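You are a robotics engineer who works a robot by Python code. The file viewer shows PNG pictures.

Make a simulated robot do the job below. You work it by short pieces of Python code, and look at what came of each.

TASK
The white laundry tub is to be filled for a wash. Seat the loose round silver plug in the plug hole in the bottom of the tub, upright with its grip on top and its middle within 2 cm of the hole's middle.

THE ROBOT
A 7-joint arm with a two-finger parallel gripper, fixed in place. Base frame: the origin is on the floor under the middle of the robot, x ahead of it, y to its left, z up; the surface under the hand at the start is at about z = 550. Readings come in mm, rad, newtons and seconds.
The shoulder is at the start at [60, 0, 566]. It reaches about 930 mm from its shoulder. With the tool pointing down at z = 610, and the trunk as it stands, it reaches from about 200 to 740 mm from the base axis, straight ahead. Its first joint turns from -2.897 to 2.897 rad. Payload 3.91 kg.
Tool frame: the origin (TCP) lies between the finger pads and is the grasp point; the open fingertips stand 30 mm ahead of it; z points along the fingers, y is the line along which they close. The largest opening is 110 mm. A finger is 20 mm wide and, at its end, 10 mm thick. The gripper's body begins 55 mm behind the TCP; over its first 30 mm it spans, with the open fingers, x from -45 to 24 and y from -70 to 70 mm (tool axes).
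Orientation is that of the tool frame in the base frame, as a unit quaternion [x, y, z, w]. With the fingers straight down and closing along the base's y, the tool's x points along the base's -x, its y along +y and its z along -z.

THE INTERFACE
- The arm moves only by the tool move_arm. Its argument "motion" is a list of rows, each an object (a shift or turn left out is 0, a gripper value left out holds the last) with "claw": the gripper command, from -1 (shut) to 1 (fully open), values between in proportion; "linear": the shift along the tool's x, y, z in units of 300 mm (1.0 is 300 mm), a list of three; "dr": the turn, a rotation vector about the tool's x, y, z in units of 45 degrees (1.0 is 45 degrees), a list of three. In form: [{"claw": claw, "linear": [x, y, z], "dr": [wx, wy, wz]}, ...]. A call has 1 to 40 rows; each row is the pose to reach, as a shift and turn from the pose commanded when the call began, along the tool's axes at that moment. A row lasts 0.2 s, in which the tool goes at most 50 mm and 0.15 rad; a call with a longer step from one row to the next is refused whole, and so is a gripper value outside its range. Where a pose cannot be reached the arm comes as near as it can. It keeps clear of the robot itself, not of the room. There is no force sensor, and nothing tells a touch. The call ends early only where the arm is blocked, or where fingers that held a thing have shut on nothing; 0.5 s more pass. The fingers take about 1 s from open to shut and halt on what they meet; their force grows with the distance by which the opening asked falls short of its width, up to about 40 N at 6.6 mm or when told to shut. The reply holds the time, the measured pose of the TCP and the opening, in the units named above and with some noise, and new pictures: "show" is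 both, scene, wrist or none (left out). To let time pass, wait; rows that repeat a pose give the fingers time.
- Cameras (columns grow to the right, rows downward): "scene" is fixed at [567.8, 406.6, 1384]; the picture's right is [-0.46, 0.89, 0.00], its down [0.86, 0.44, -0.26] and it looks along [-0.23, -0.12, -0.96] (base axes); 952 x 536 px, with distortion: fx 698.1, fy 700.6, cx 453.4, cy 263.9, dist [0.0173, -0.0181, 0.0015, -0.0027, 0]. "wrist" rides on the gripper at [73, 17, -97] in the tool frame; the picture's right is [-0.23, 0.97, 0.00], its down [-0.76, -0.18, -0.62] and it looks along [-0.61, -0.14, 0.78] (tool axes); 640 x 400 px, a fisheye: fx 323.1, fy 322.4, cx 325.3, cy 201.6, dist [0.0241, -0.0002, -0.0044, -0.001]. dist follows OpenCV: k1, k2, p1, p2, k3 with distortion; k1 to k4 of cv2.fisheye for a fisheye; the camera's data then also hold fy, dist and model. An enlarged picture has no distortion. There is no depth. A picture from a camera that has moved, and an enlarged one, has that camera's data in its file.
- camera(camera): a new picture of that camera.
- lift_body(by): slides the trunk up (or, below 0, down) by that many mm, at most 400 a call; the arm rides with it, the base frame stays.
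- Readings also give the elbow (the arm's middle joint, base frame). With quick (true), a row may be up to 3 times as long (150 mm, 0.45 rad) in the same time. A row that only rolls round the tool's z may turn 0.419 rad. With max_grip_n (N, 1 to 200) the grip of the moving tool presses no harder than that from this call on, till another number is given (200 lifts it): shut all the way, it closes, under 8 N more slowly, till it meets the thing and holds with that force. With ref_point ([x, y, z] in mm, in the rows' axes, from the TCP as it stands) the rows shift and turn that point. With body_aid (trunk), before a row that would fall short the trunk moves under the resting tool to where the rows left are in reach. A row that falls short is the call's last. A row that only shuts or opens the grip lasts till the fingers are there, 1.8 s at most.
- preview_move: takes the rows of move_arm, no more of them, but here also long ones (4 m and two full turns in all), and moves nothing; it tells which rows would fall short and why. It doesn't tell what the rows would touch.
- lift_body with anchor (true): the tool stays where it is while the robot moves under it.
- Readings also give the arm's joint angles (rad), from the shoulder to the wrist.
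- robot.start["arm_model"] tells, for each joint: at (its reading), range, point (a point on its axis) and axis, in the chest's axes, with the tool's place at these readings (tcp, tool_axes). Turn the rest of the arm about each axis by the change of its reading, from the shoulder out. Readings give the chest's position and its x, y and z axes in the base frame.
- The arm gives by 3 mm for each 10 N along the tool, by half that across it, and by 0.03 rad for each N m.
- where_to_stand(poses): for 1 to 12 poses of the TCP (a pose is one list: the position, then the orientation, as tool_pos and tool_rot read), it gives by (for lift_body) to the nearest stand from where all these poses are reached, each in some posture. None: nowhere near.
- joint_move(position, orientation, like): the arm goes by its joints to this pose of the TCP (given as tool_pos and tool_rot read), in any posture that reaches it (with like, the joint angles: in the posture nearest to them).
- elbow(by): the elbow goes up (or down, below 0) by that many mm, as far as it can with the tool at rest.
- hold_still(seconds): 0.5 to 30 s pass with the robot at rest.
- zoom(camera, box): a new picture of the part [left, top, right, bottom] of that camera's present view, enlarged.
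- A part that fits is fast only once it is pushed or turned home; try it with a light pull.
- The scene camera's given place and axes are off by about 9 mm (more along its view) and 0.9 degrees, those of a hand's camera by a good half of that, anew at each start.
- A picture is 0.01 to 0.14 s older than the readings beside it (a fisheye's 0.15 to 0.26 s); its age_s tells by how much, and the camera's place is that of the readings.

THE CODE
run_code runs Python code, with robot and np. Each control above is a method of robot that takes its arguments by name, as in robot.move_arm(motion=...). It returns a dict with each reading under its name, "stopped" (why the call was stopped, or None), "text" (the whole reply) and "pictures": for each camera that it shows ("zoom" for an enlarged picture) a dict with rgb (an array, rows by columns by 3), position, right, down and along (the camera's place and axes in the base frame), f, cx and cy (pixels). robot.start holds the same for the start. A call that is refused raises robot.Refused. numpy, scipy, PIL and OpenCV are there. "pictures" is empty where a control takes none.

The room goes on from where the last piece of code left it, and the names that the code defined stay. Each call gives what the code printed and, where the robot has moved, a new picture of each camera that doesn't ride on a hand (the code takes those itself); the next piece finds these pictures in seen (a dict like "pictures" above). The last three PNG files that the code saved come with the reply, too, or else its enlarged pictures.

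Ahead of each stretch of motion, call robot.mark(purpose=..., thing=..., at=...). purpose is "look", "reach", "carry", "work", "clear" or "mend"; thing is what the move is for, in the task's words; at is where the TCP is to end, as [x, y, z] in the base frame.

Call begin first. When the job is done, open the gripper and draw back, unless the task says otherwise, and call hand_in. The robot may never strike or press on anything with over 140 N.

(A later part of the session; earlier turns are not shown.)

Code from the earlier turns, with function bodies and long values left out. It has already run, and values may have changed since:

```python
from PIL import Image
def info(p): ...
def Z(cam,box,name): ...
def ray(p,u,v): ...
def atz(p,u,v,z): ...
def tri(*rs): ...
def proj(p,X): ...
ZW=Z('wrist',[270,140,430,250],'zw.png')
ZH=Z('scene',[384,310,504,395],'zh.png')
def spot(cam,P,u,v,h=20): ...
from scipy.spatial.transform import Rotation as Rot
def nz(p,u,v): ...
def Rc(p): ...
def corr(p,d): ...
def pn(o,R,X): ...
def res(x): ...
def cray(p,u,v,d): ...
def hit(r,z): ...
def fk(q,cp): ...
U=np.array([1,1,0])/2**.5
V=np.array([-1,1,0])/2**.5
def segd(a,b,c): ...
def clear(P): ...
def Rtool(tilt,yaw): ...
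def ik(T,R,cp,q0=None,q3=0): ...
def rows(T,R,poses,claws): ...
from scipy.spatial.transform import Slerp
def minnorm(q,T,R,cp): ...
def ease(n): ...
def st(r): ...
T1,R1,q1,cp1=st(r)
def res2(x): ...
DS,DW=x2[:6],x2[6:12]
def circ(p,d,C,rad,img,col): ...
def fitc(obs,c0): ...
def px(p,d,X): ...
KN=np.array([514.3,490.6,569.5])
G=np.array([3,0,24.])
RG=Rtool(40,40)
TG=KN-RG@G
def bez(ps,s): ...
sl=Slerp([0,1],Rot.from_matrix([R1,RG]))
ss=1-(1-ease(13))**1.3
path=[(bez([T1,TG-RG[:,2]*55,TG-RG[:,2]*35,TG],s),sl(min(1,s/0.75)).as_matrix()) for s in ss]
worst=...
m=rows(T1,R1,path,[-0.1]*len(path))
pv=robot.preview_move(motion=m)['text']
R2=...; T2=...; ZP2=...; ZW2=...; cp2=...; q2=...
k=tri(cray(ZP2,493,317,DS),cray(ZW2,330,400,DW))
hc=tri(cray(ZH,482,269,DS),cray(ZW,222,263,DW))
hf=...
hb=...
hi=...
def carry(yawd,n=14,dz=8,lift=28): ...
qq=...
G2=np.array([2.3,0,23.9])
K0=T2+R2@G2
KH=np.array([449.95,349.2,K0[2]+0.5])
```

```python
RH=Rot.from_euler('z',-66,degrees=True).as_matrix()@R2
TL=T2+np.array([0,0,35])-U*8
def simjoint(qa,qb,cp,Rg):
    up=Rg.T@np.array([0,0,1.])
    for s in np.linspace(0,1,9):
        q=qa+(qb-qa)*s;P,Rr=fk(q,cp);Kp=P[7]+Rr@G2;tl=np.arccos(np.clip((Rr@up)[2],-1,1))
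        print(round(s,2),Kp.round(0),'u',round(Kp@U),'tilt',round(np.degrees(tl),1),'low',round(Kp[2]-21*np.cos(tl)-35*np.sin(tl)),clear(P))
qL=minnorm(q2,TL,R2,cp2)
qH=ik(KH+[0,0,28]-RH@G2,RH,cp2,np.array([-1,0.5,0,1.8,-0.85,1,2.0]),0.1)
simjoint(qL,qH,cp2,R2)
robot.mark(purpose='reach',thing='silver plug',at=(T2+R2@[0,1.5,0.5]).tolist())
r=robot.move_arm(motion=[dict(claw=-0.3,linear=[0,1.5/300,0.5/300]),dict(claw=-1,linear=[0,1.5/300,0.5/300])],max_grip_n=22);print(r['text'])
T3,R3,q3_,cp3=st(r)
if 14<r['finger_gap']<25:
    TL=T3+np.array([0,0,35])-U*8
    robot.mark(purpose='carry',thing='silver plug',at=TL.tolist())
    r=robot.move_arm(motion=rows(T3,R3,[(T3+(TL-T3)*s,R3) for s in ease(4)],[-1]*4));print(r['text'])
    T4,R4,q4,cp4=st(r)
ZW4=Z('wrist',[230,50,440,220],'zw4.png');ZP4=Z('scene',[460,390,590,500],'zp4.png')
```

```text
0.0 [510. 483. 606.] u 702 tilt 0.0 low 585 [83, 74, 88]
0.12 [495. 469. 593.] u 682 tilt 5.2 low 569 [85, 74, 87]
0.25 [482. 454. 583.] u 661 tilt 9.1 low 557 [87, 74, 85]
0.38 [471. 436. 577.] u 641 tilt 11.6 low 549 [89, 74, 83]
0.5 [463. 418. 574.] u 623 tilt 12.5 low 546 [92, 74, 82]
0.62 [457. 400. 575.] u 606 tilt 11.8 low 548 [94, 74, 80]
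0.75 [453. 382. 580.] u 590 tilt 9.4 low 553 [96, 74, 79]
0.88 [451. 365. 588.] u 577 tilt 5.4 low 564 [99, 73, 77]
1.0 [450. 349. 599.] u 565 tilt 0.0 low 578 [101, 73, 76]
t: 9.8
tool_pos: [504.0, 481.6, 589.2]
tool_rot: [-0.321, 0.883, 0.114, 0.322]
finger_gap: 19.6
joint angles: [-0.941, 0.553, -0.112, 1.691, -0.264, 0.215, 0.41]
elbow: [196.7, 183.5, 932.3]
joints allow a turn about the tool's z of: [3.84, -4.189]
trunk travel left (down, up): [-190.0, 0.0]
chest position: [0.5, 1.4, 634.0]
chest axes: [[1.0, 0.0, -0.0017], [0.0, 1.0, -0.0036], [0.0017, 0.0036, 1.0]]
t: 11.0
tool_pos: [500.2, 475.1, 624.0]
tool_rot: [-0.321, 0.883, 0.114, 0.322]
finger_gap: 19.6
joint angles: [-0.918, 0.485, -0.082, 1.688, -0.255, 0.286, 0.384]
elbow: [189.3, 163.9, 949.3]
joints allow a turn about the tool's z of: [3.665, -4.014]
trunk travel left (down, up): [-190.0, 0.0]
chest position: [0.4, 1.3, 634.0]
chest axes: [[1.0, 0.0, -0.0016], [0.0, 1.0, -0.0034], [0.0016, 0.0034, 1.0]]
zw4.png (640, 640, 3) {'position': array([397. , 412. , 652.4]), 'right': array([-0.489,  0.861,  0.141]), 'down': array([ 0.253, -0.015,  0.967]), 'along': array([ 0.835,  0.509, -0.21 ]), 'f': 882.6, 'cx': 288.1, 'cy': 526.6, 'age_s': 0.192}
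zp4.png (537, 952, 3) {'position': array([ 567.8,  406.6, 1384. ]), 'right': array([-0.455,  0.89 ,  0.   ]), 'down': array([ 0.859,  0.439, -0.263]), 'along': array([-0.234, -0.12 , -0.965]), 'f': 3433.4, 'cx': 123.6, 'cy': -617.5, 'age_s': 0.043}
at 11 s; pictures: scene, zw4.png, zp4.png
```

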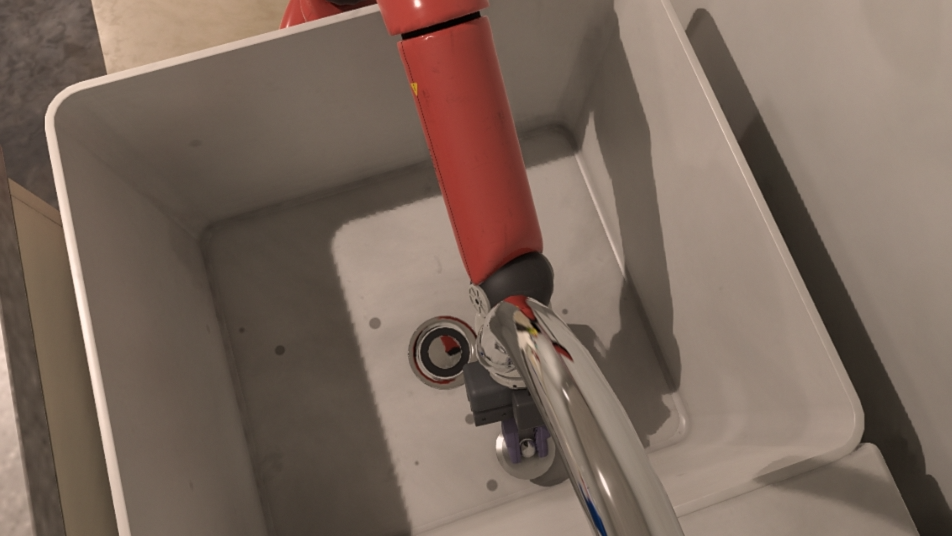

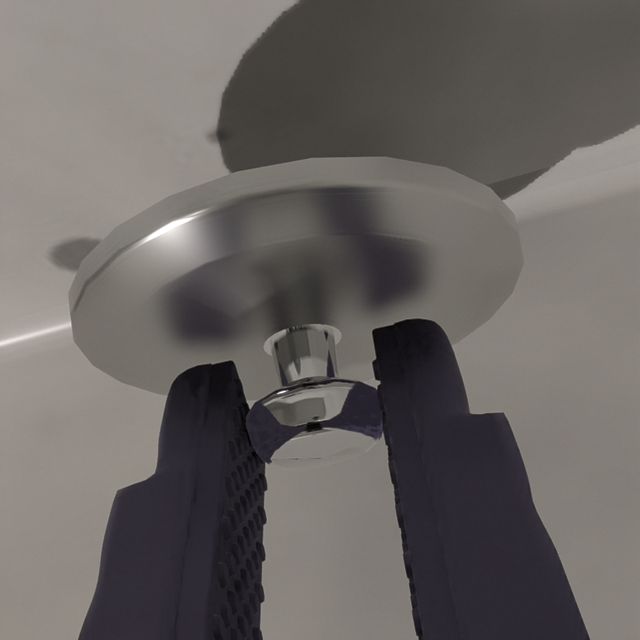

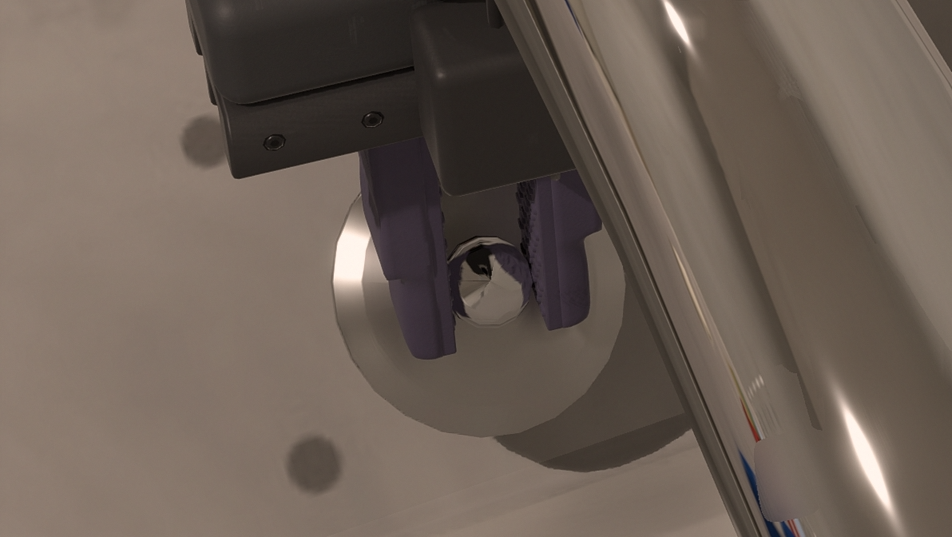

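```python
k4=tri(cray(ZP4,490,281,DS),cray(ZW4,316,422,DW));G2=R4.T@(k4[0]-T4);print(k4,G2)
print('fk err',fk(q4,cp4)[0][7]-T4)
RH=Rot.from_euler('z',-66,degrees=True).as_matrix()@R3
KH=np.array([449.95,349.2,(T3+R3@G2)[2]]);TH=KH-RH@G2;print(KH,TH)
for dz in (70,80):
    TA_=TH+[0,0,dz]
    qH=ik(TA_,RH,cp4,np.array([-1,0.5,0,1.8,-0.85,1,2.0]),0.1);print(dz,qH)
    simjoint(q4,qH,cp4,R3)
    qq=qH.copy()
    for s in np.linspace(0.2,1,5): qq=minnorm(qq,TA_+(TH-TA_)*s,RH,cp4)
    print('down',clear(fk(qq,cp4)[0]),qq)
```

```text
(array([509.885, 482.382, 608.304]), [0.4, 0.4]) [ 0.807 -0.53  19.806]
fk err [-1.254 -2.762  3.32 ]
[449.95  349.2   573.504] [439.358 355.086 589.2  ]
70 [-0.929  0.388  0.1    1.741 -0.839  1.117  1.901]
0.0 [509. 480. 612.] u 699 tilt 0.0 low 591 [85, 75, 88]
0.12 [494. 467. 605.] u 680 tilt 4.8 low 581 [89, 76, 87]
0.25 [482. 452. 600.] u 661 tilt 8.5 low 574 [93, 78, 87]
0.38 [473. 436. 599.] u 642 tilt 10.8 low 572 [97, 80, 86]
0.5 [465. 418. 601.] u 624 tilt 11.7 low 574 [101, 81, 86]
0.62 [459. 400. 607.] u 608 tilt 11.1 low 580 [105, 83, 86]
0.75 [455. 383. 616.] u 592 tilt 8.9 low 590 [109, 85, 86]
0.88 [452. 366. 628.] u 578 tilt 5.2 low 604 [113, 86, 86]
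1.0 [450. 349. 644.] u 565 tilt 0.0 low 623 [117, 88, 86]
down [87, 64, 71] [-0.948  0.483  0.076  1.82  -0.913  1.001  2.049]
80 [-0.929  0.377  0.1    1.726 -0.828  1.134  1.88 ]
0.0 [509. 480. 612.] u 699 tilt 0.0 low 591 [85, 75, 88]
0.12 [495. 467. 606.] u 680 tilt 4.7 low 582 [89, 77, 87]
0.25 [483. 452. 603.] u 661 tilt 8.4 low 577 [94, 79, 87]
0.38 [473. 436. 603.] u 643 tilt 10.7 low 576 [98, 81, 87]
0.5 [465. 419. 607.] u 625 tilt 11.6 low 579 [103, 83, 88]
0.62 [460. 401. 613.] u 609 tilt 10.9 low 586 [107, 85, 88]
0.75 [455. 383. 624.] u 593 tilt 8.8 low 597 [111, 87, 89]
0.88 [452. 366. 637.] u 578 tilt 5.1 low 613 [116, 90, 89]
1.0 [450. 349. 654.] u 565 tilt 0.0 low 633 [120, 92, 89]
down [87, 64, 71] [-0.95   0.482  0.074  1.82  -0.912  1.     2.048]
at 11 s; pictures: none, as the robot has not moved
```

```python
TA_=TH+[0,0,70];qH=ik(TA_,RH,cp4,np.array([-1,0.5,0,1.8,-0.85,1,2.0]),0.12)
robot.mark(purpose='carry',thing='silver plug',at=TA_.tolist())
r=robot.joint_move(position=TA_.tolist(),orientation=Rot.from_matrix(RH).as_quat().tolist(),like=qH.tolist());print(r['text'])
T5,R5,q5,cp5=st(r);print(clear(fk(q5,cp5)[0]),TA_,Rot.from_matrix(R5@RH.T).as_rotvec())
W5=robot.camera(camera='wrist')['pictures']['wrist'];Image.fromarray(W5['rgb']).resize((1280,800),Image.LANCZOS).save('w5.png')
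ZW5=Z('wrist',[230,50,440,220],'zw5.png');ZP5=Z('scene',[380,290,530,410],'zp5.png')
```

```text
t: 13.6
tool_pos: [438.5, 354.9, 659.8]
tool_rot: [0.211, 0.916, -0.081, 0.331]
finger_gap: 19.6
joint angles: [-0.918, 0.38, 0.112, 1.749, -0.841, 1.117, 1.901]
elbow: [162.3, 143.6, 967.7]
trunk travel left (down, up): [-190.0, 0.0]
chest position: [0.2, 1.2, 634.3]
chest axes: [[1.0, 0.0, -0.0013], [0.0, 1.0, -0.0033], [0.0013, 0.0033, 1.0]]
[120, 89, 86] [439.358 355.086 659.2  ] [-0.002  0.003  0.001]
zw5.png (640, 640, 3) {'position': array([339.4, 422.9, 686.7]), 'right': array([0.585, 0.799, 0.14 ]), 'down': array([ 0.089, -0.234,  0.968]), 'along': array([ 0.806, -0.553, -0.208]), 'f': 882.6, 'cx': 288.1, 'cy': 526.6, 'age_s': 0.189}
zp5.png (537, 952, 3) {'position': array([ 567.8,  406.6, 1384. ]), 'right': array([-0.455,  0.89 ,  0.   ]), 'down': array([ 0.859,  0.439, -0.263]), 'along': array([-0.234, -0.12 , -0.965]), 'f': 3138.5, 'cx': 468.3, 'cy': -116.9, 'age_s': 0.041}
at 14 s; pictures: scene, w5.png, zw5.png, zp5.png
```

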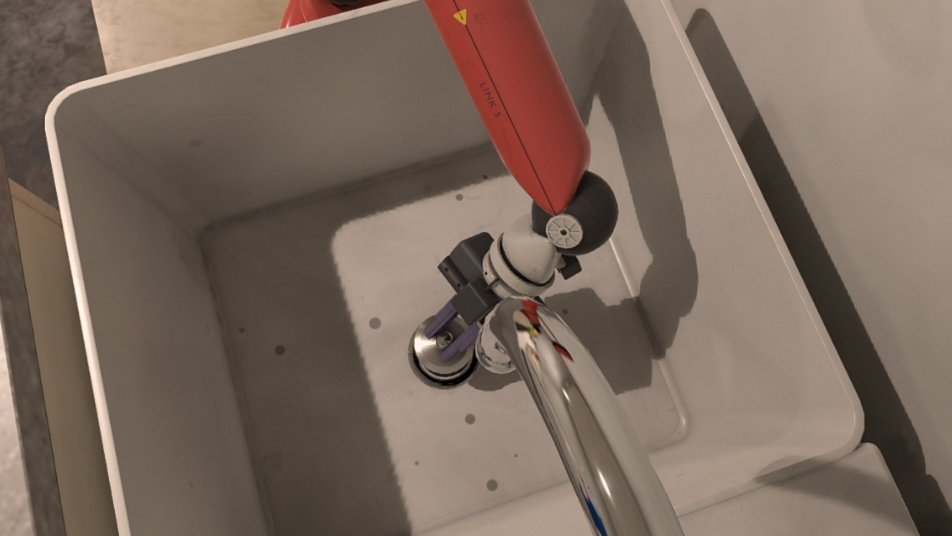

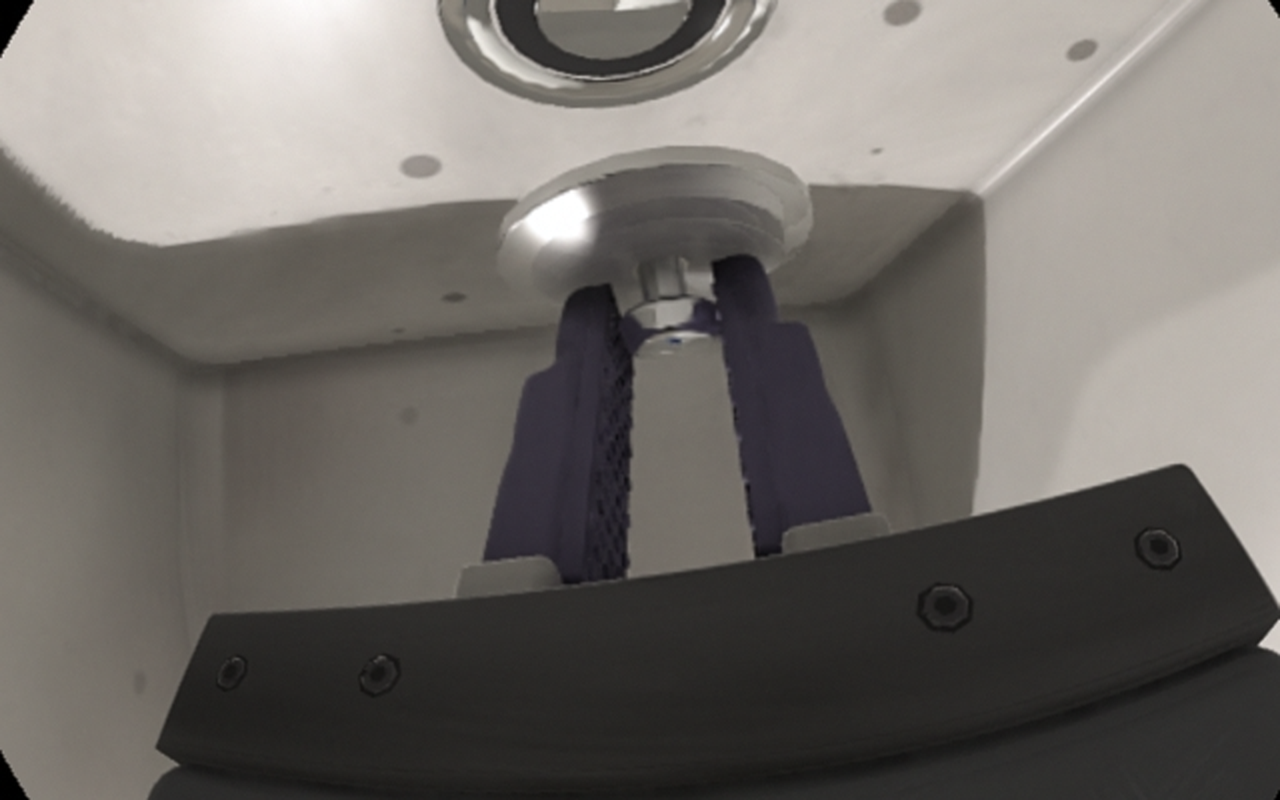

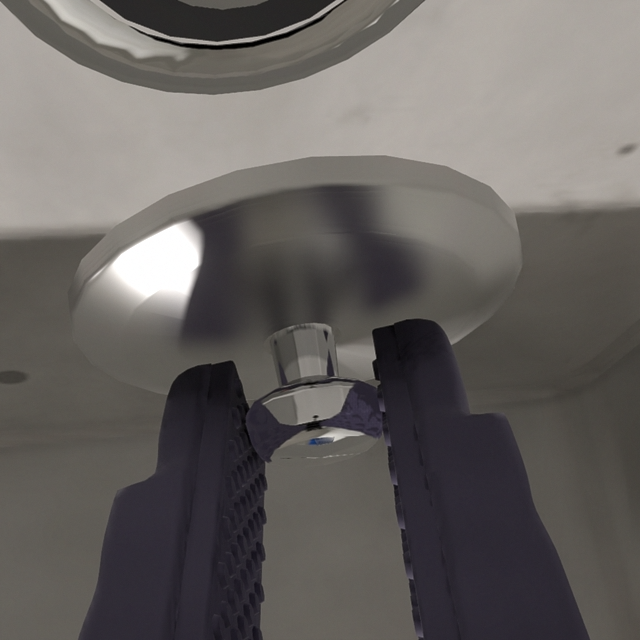

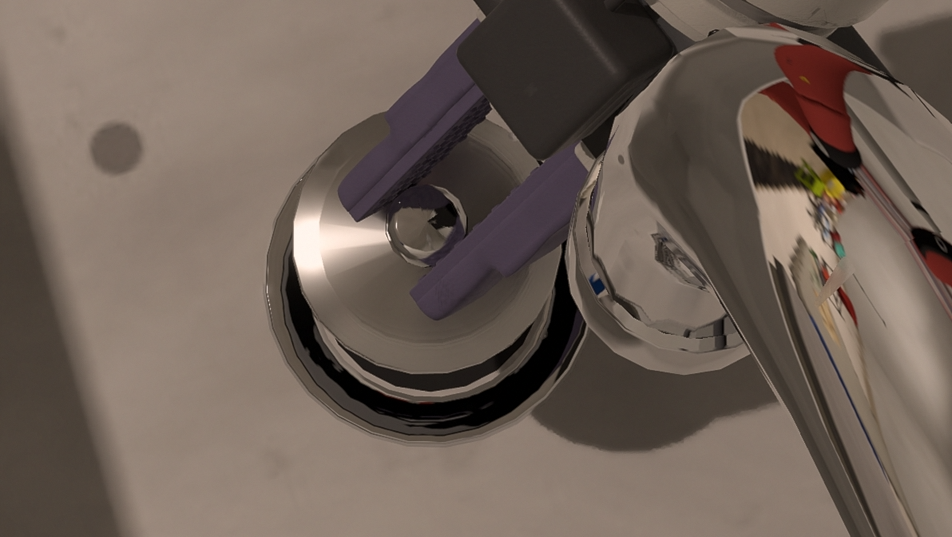

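```python
k5=tri(cray(ZP5,427,225,DS),cray(ZW5,316,421,DW));print(k5,R5.T@(k5[0]-T5))
d=np.array([449.95,349.2,571.0])-k5[0];print(d)
ss=1-(1-ease(8))**1.4
assert np.abs(d[:2]).max()<5 and -77<d[2]<-68
robot.mark(purpose='carry',thing='silver plug',at=(T5+d).tolist())
r=robot.move_arm(motion=rows(T5,R5,[(T5+d*s,R5) for s in ss],[-1]*8));print(r['text'])
T6,R6,q6,cp6=st(r);print(clear(fk(q6,cp6)[0]),T5+d,Rot.from_matrix(R6@R5.T).as_rotvec())
ZW6=Z('wrist',[210,30,460,220],'zw6.png');ZP6=Z('scene',[380,290,530,410],'zp6.png')
ZW6b=Z('wrist',[230,50,440,220],'zw6b.png')
```

```text
(array([451.124, 348.197, 642.149]), [0.6, 0.6]) [ 0.345 -0.306 22.708]
[ -1.174   1.003 -71.149]
t: 15.4
tool_pos: [438.6, 356.1, 589.7]
tool_rot: [0.21, 0.916, -0.08, 0.332]
finger_gap: 19.6
joint angles: [-0.944, 0.475, 0.084, 1.829, -0.918, 0.998, 2.054]
elbow: [177.8, 168.7, 948.6]
joints allow a turn about the tool's z of: [1.047, -5.236]
trunk travel left (down, up): [-190.0, 0.0]
chest position: [0.2, 1.2, 634.3]
chest axes: [[1.0, 0.0, -0.0012], [0.0, 1.0, -0.0034], [0.0012, 0.0034, 1.0]]
[90, 64, 70] [437.326 355.903 588.651] [ 0.001 -0.002  0.003]
zw6.png (640, 640, 3) {'position': array([340.1, 423.8, 616.1]), 'right': array([0.584, 0.8  , 0.139]), 'down': array([ 0.089, -0.233,  0.968]), 'along': array([ 0.807, -0.553, -0.208]), 'f': 712.7, 'cx': 292.1, 'cy': 520.3, 'age_s': 0.207}
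zp6.png (537, 952, 3) {'position': array([ 567.8,  406.6, 1384. ]), 'right': array([-0.455,  0.89 ,  0.   ]), 'down': array([ 0.859,  0.439, -0.263]), 'along': array([-0.234, -0.12 , -0.965]), 'f': 3138.5, 'cx': 468.3, 'cy': -116.9, 'age_s': 0.025}
zw6b.png (640, 640, 3) {'position': array([340.1, 423.8, 616.1]), 'right': array([0.584, 0.8  , 0.139]), 'down': array([ 0.089, -0.233,  0.968]), 'along': array([ 0.807, -0.553, -0.208]), 'f': 882.6, 'cx': 288.1, 'cy': 526.6, 'age_s': 0.207}
at 15 s; pictures: scene, zw6.png, zp6.png, zw6b.png
```

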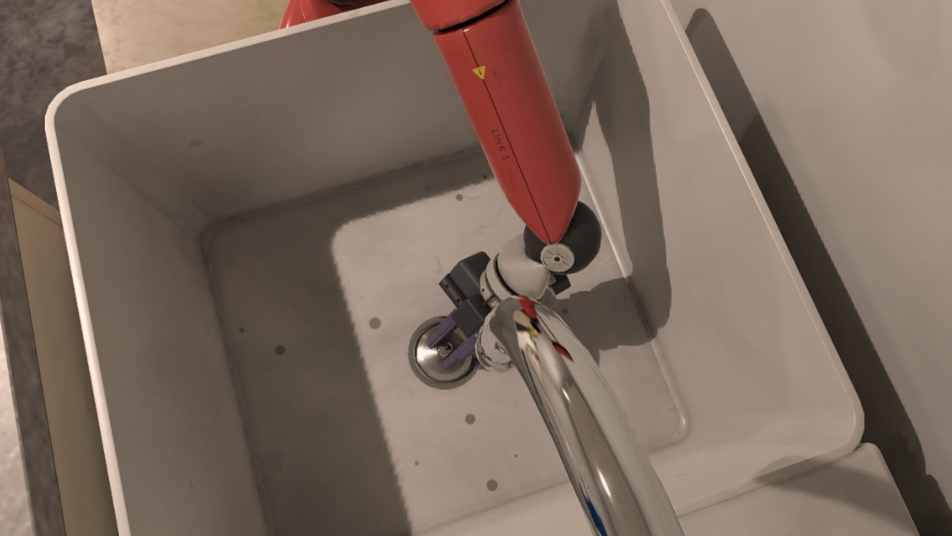

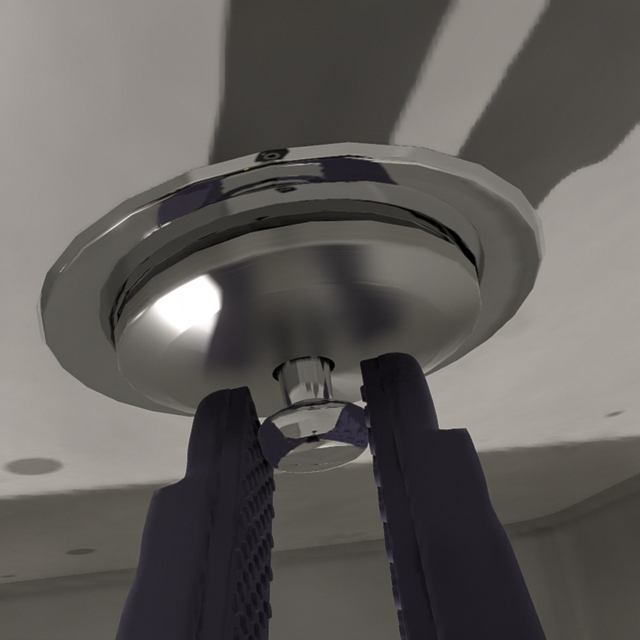

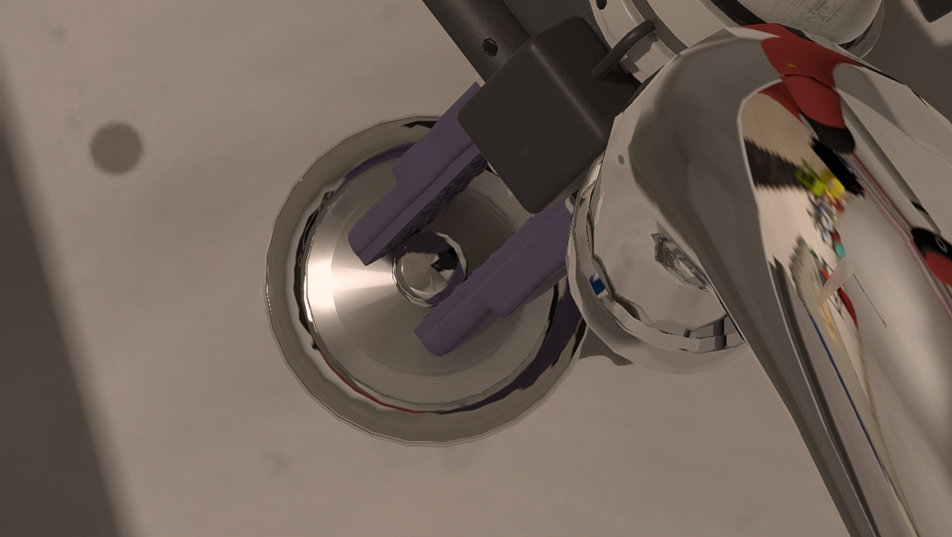

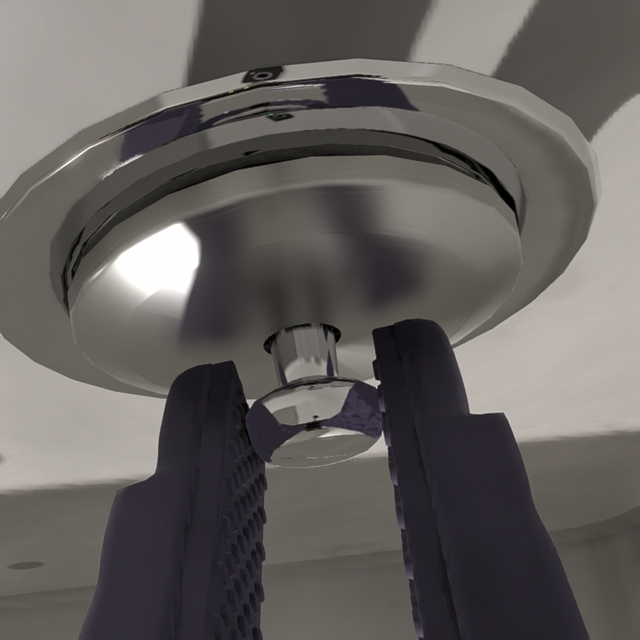

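```python
d=np.array([-0.3,0,-3.5])
robot.mark(purpose='work',thing='silver plug',at=(T6+d).tolist())
r=robot.move_arm(motion=rows(T6,R6,[(T6+d*s,R6) for s in (0.6,1)],[-1]*2));print(r['text'])
T7,R7,q7,cp7=st(r);print(clear(fk(q7,cp7)[0]),T6+d,Rot.from_matrix(R7@R6.T).as_rotvec())
ZW7=Z('wrist',[230,50,440,220],'zw7.png');ZP7=Z('scene',[380,290,530,410],'zp7.png')
```

```text
t: 15.9
tool_pos: [438.5, 356.1, 589.6]
tool_rot: [0.211, 0.915, -0.081, 0.333]
finger_gap: 19.6
joint angles: [-0.946, 0.476, 0.082, 1.831, -0.922, 0.998, 2.059]
elbow: [177.4, 168.3, 948.7]
joints allow a turn about the tool's z of: [1.047, -5.236]
trunk travel left (down, up): [-190.0, 0.0]
chest position: [-0.0, 1.8, 635.6]
chest axes: [[1.0, -0.0001, -0.0008], [0.0001, 1.0, -0.0029], [0.0008, 0.0029, 1.0]]
[90, 65, 71] [438.3 356.1 586.2] [-0.002 -0.002 -0.003]
zw7.png (640, 640, 3) {'position': array([339.3, 423.8, 615.6]), 'right': array([0.584, 0.799, 0.141]), 'down': array([ 0.086, -0.234,  0.969]), 'along': array([ 0.807, -0.553, -0.205]), 'f': 882.6, 'cx': 288.1, 'cy': 526.6, 'age_s': 0.21}
zp7.png (537, 952, 3) {'position': array([ 567.8,  406.6, 1384. ]), 'right': array([-0.455,  0.89 ,  0.   ]), 'down': array([ 0.859,  0.439, -0.263]), 'along': array([-0.234, -0.12 , -0.965]), 'f': 3138.5, 'cx': 468.3, 'cy': -116.9, 'age_s': 0.029}
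at 16 s; pictures: scene, zw7.png, zp7.png
```

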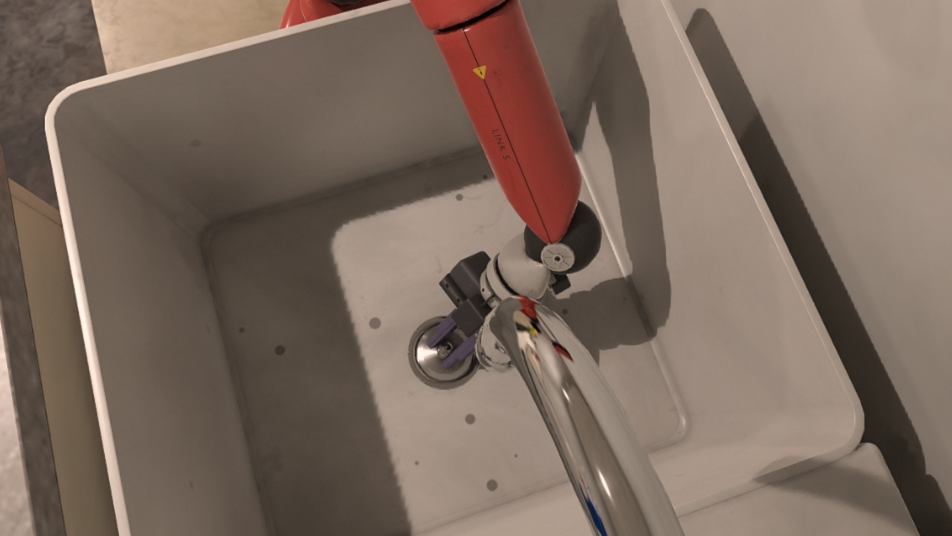

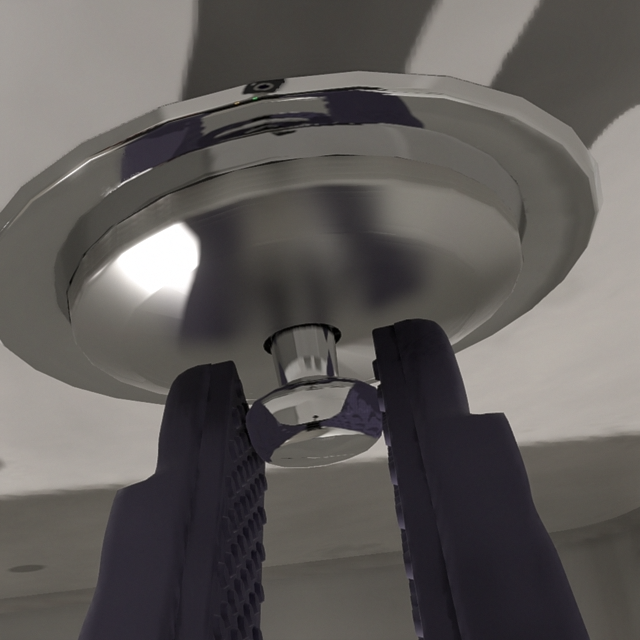

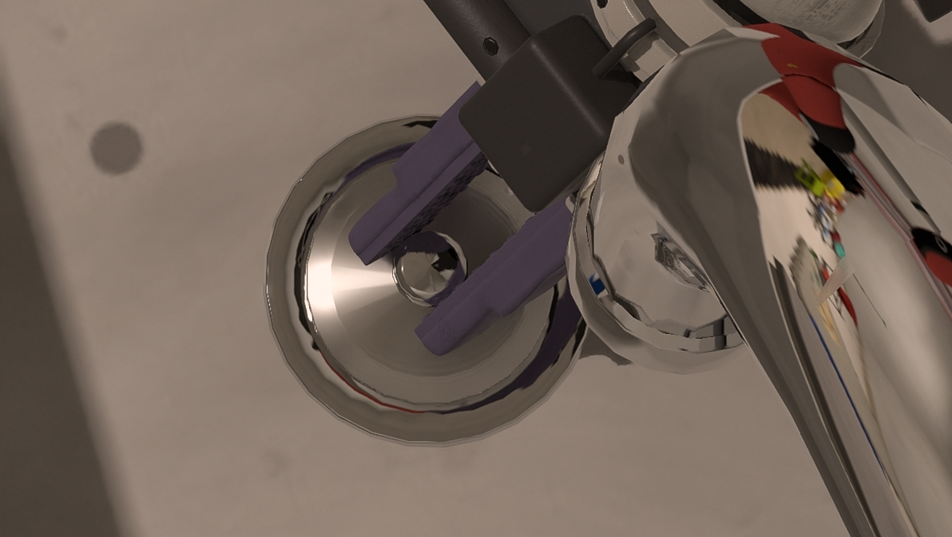

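```python
Ts=T7+[0,0,2.5];TE=T7+np.array([0,0,135])-R7[:,2]*25
poses=[(Ts,R7),(Ts,R7)]+[(Ts+(TE-Ts)*s,R7) for s in ease(7)]
cl=[-0.5,-0.2]+list(np.linspace(-0.1,1,7))
qq=q7.copy()
for t,rr in poses[1:]:
    qq=minnorm(qq,t,rr,cp7);P=fk(qq,cp7)[0];print(t.round(0),clear(P),P[5].round(0),round(P[5]@V));assert min(clear(P))>=62
robot.mark(purpose='clear',thing='silver plug',at=TE.tolist())
r=robot.move_arm(motion=rows(T7,R7,poses,cl));print(r['text'])
W8=robot.camera(camera='wrist')['pictures']['wrist'];Image.fromarray(W8['rgb']).save('w8.png')
ZP8=Z('scene',[384,310,504,395],'zp8.png')
```

```text
[438. 356. 592.] [88, 65, 72] [321. 415. 749.] 67
[438. 357. 600.] [92, 68, 73] [320. 416. 757.] 68
[436. 358. 622.] [102, 75, 77] [318. 417. 779.] 70
[433. 359. 652.] [114, 86, 85] [315. 418. 809.] 73
[430. 360. 684.] [126, 98, 94] [312. 420. 841.] 76
[427. 362. 714.] [134, 110, 105] [309. 421. 871.] 79
[425. 363. 735.] [139, 119, 113] [307. 422. 892.] 81
[424. 363. 744.] [141, 122, 117] [306. 423. 901.] 82
t: 18.5
tool_pos: [423.7, 362.3, 739.4]
tool_rot: [0.213, 0.916, -0.081, 0.329]
finger_gap: 109.5
joint angles: [-0.939, 0.304, 0.127, 1.614, -0.764, 1.288, 1.766]
elbow: [141.8, 120.1, 982.0]
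joints allow a turn about the tool's z of: [1.222, -4.887]
trunk travel left (down, up): [-190.0, 0.0]
chest position: [0.2, 1.9, 635.5]
chest axes: [[1.0, 0.0, -0.001], [0.0, 1.0, -0.0032], [0.001, 0.0032, 1.0]]
zp8.png (537, 952, 3) {'position': array([ 567.8,  406.6, 1384. ]), 'right': array([-0.455,  0.89 ,  0.   ]), 'down': array([ 0.859,  0.439, -0.263]), 'along': array([-0.234, -0.12 , -0.965]), 'f': 4430.1, 'cx': 535.1, 'cy': -291.4, 'age_s': 0.047}
at 18 s; pictures: scene, w8.png, zp8.png
```

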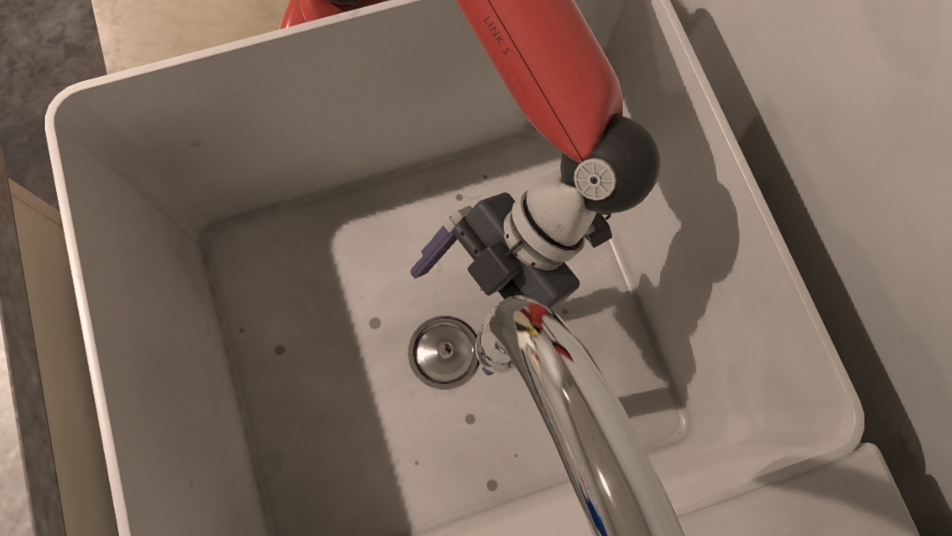

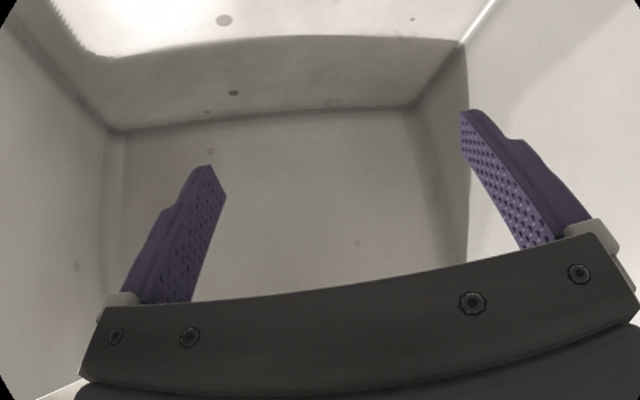

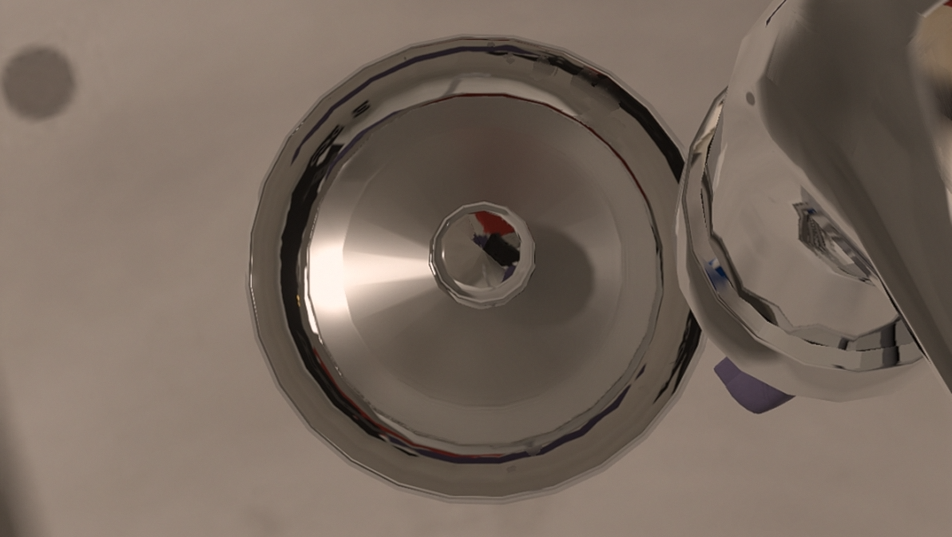

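```python
a=hit(cray(ZP8,483,255,DS),572);b=hit(cray(ZP8,483,270,DS),552)
print(a,b,np.linalg.norm(a[:2]-hb[0][:2]),np.linalg.norm(b[:2]-hb[0][:2]))
```

```text
[451.112 349.928 572.   ] [450.928 349.876 552.   ] 1.4240223978719024 1.2411905554105074
at 18 s; pictures: none, as the robot has not moved
```

Request:
hand_in()

```text
Handed in.
```

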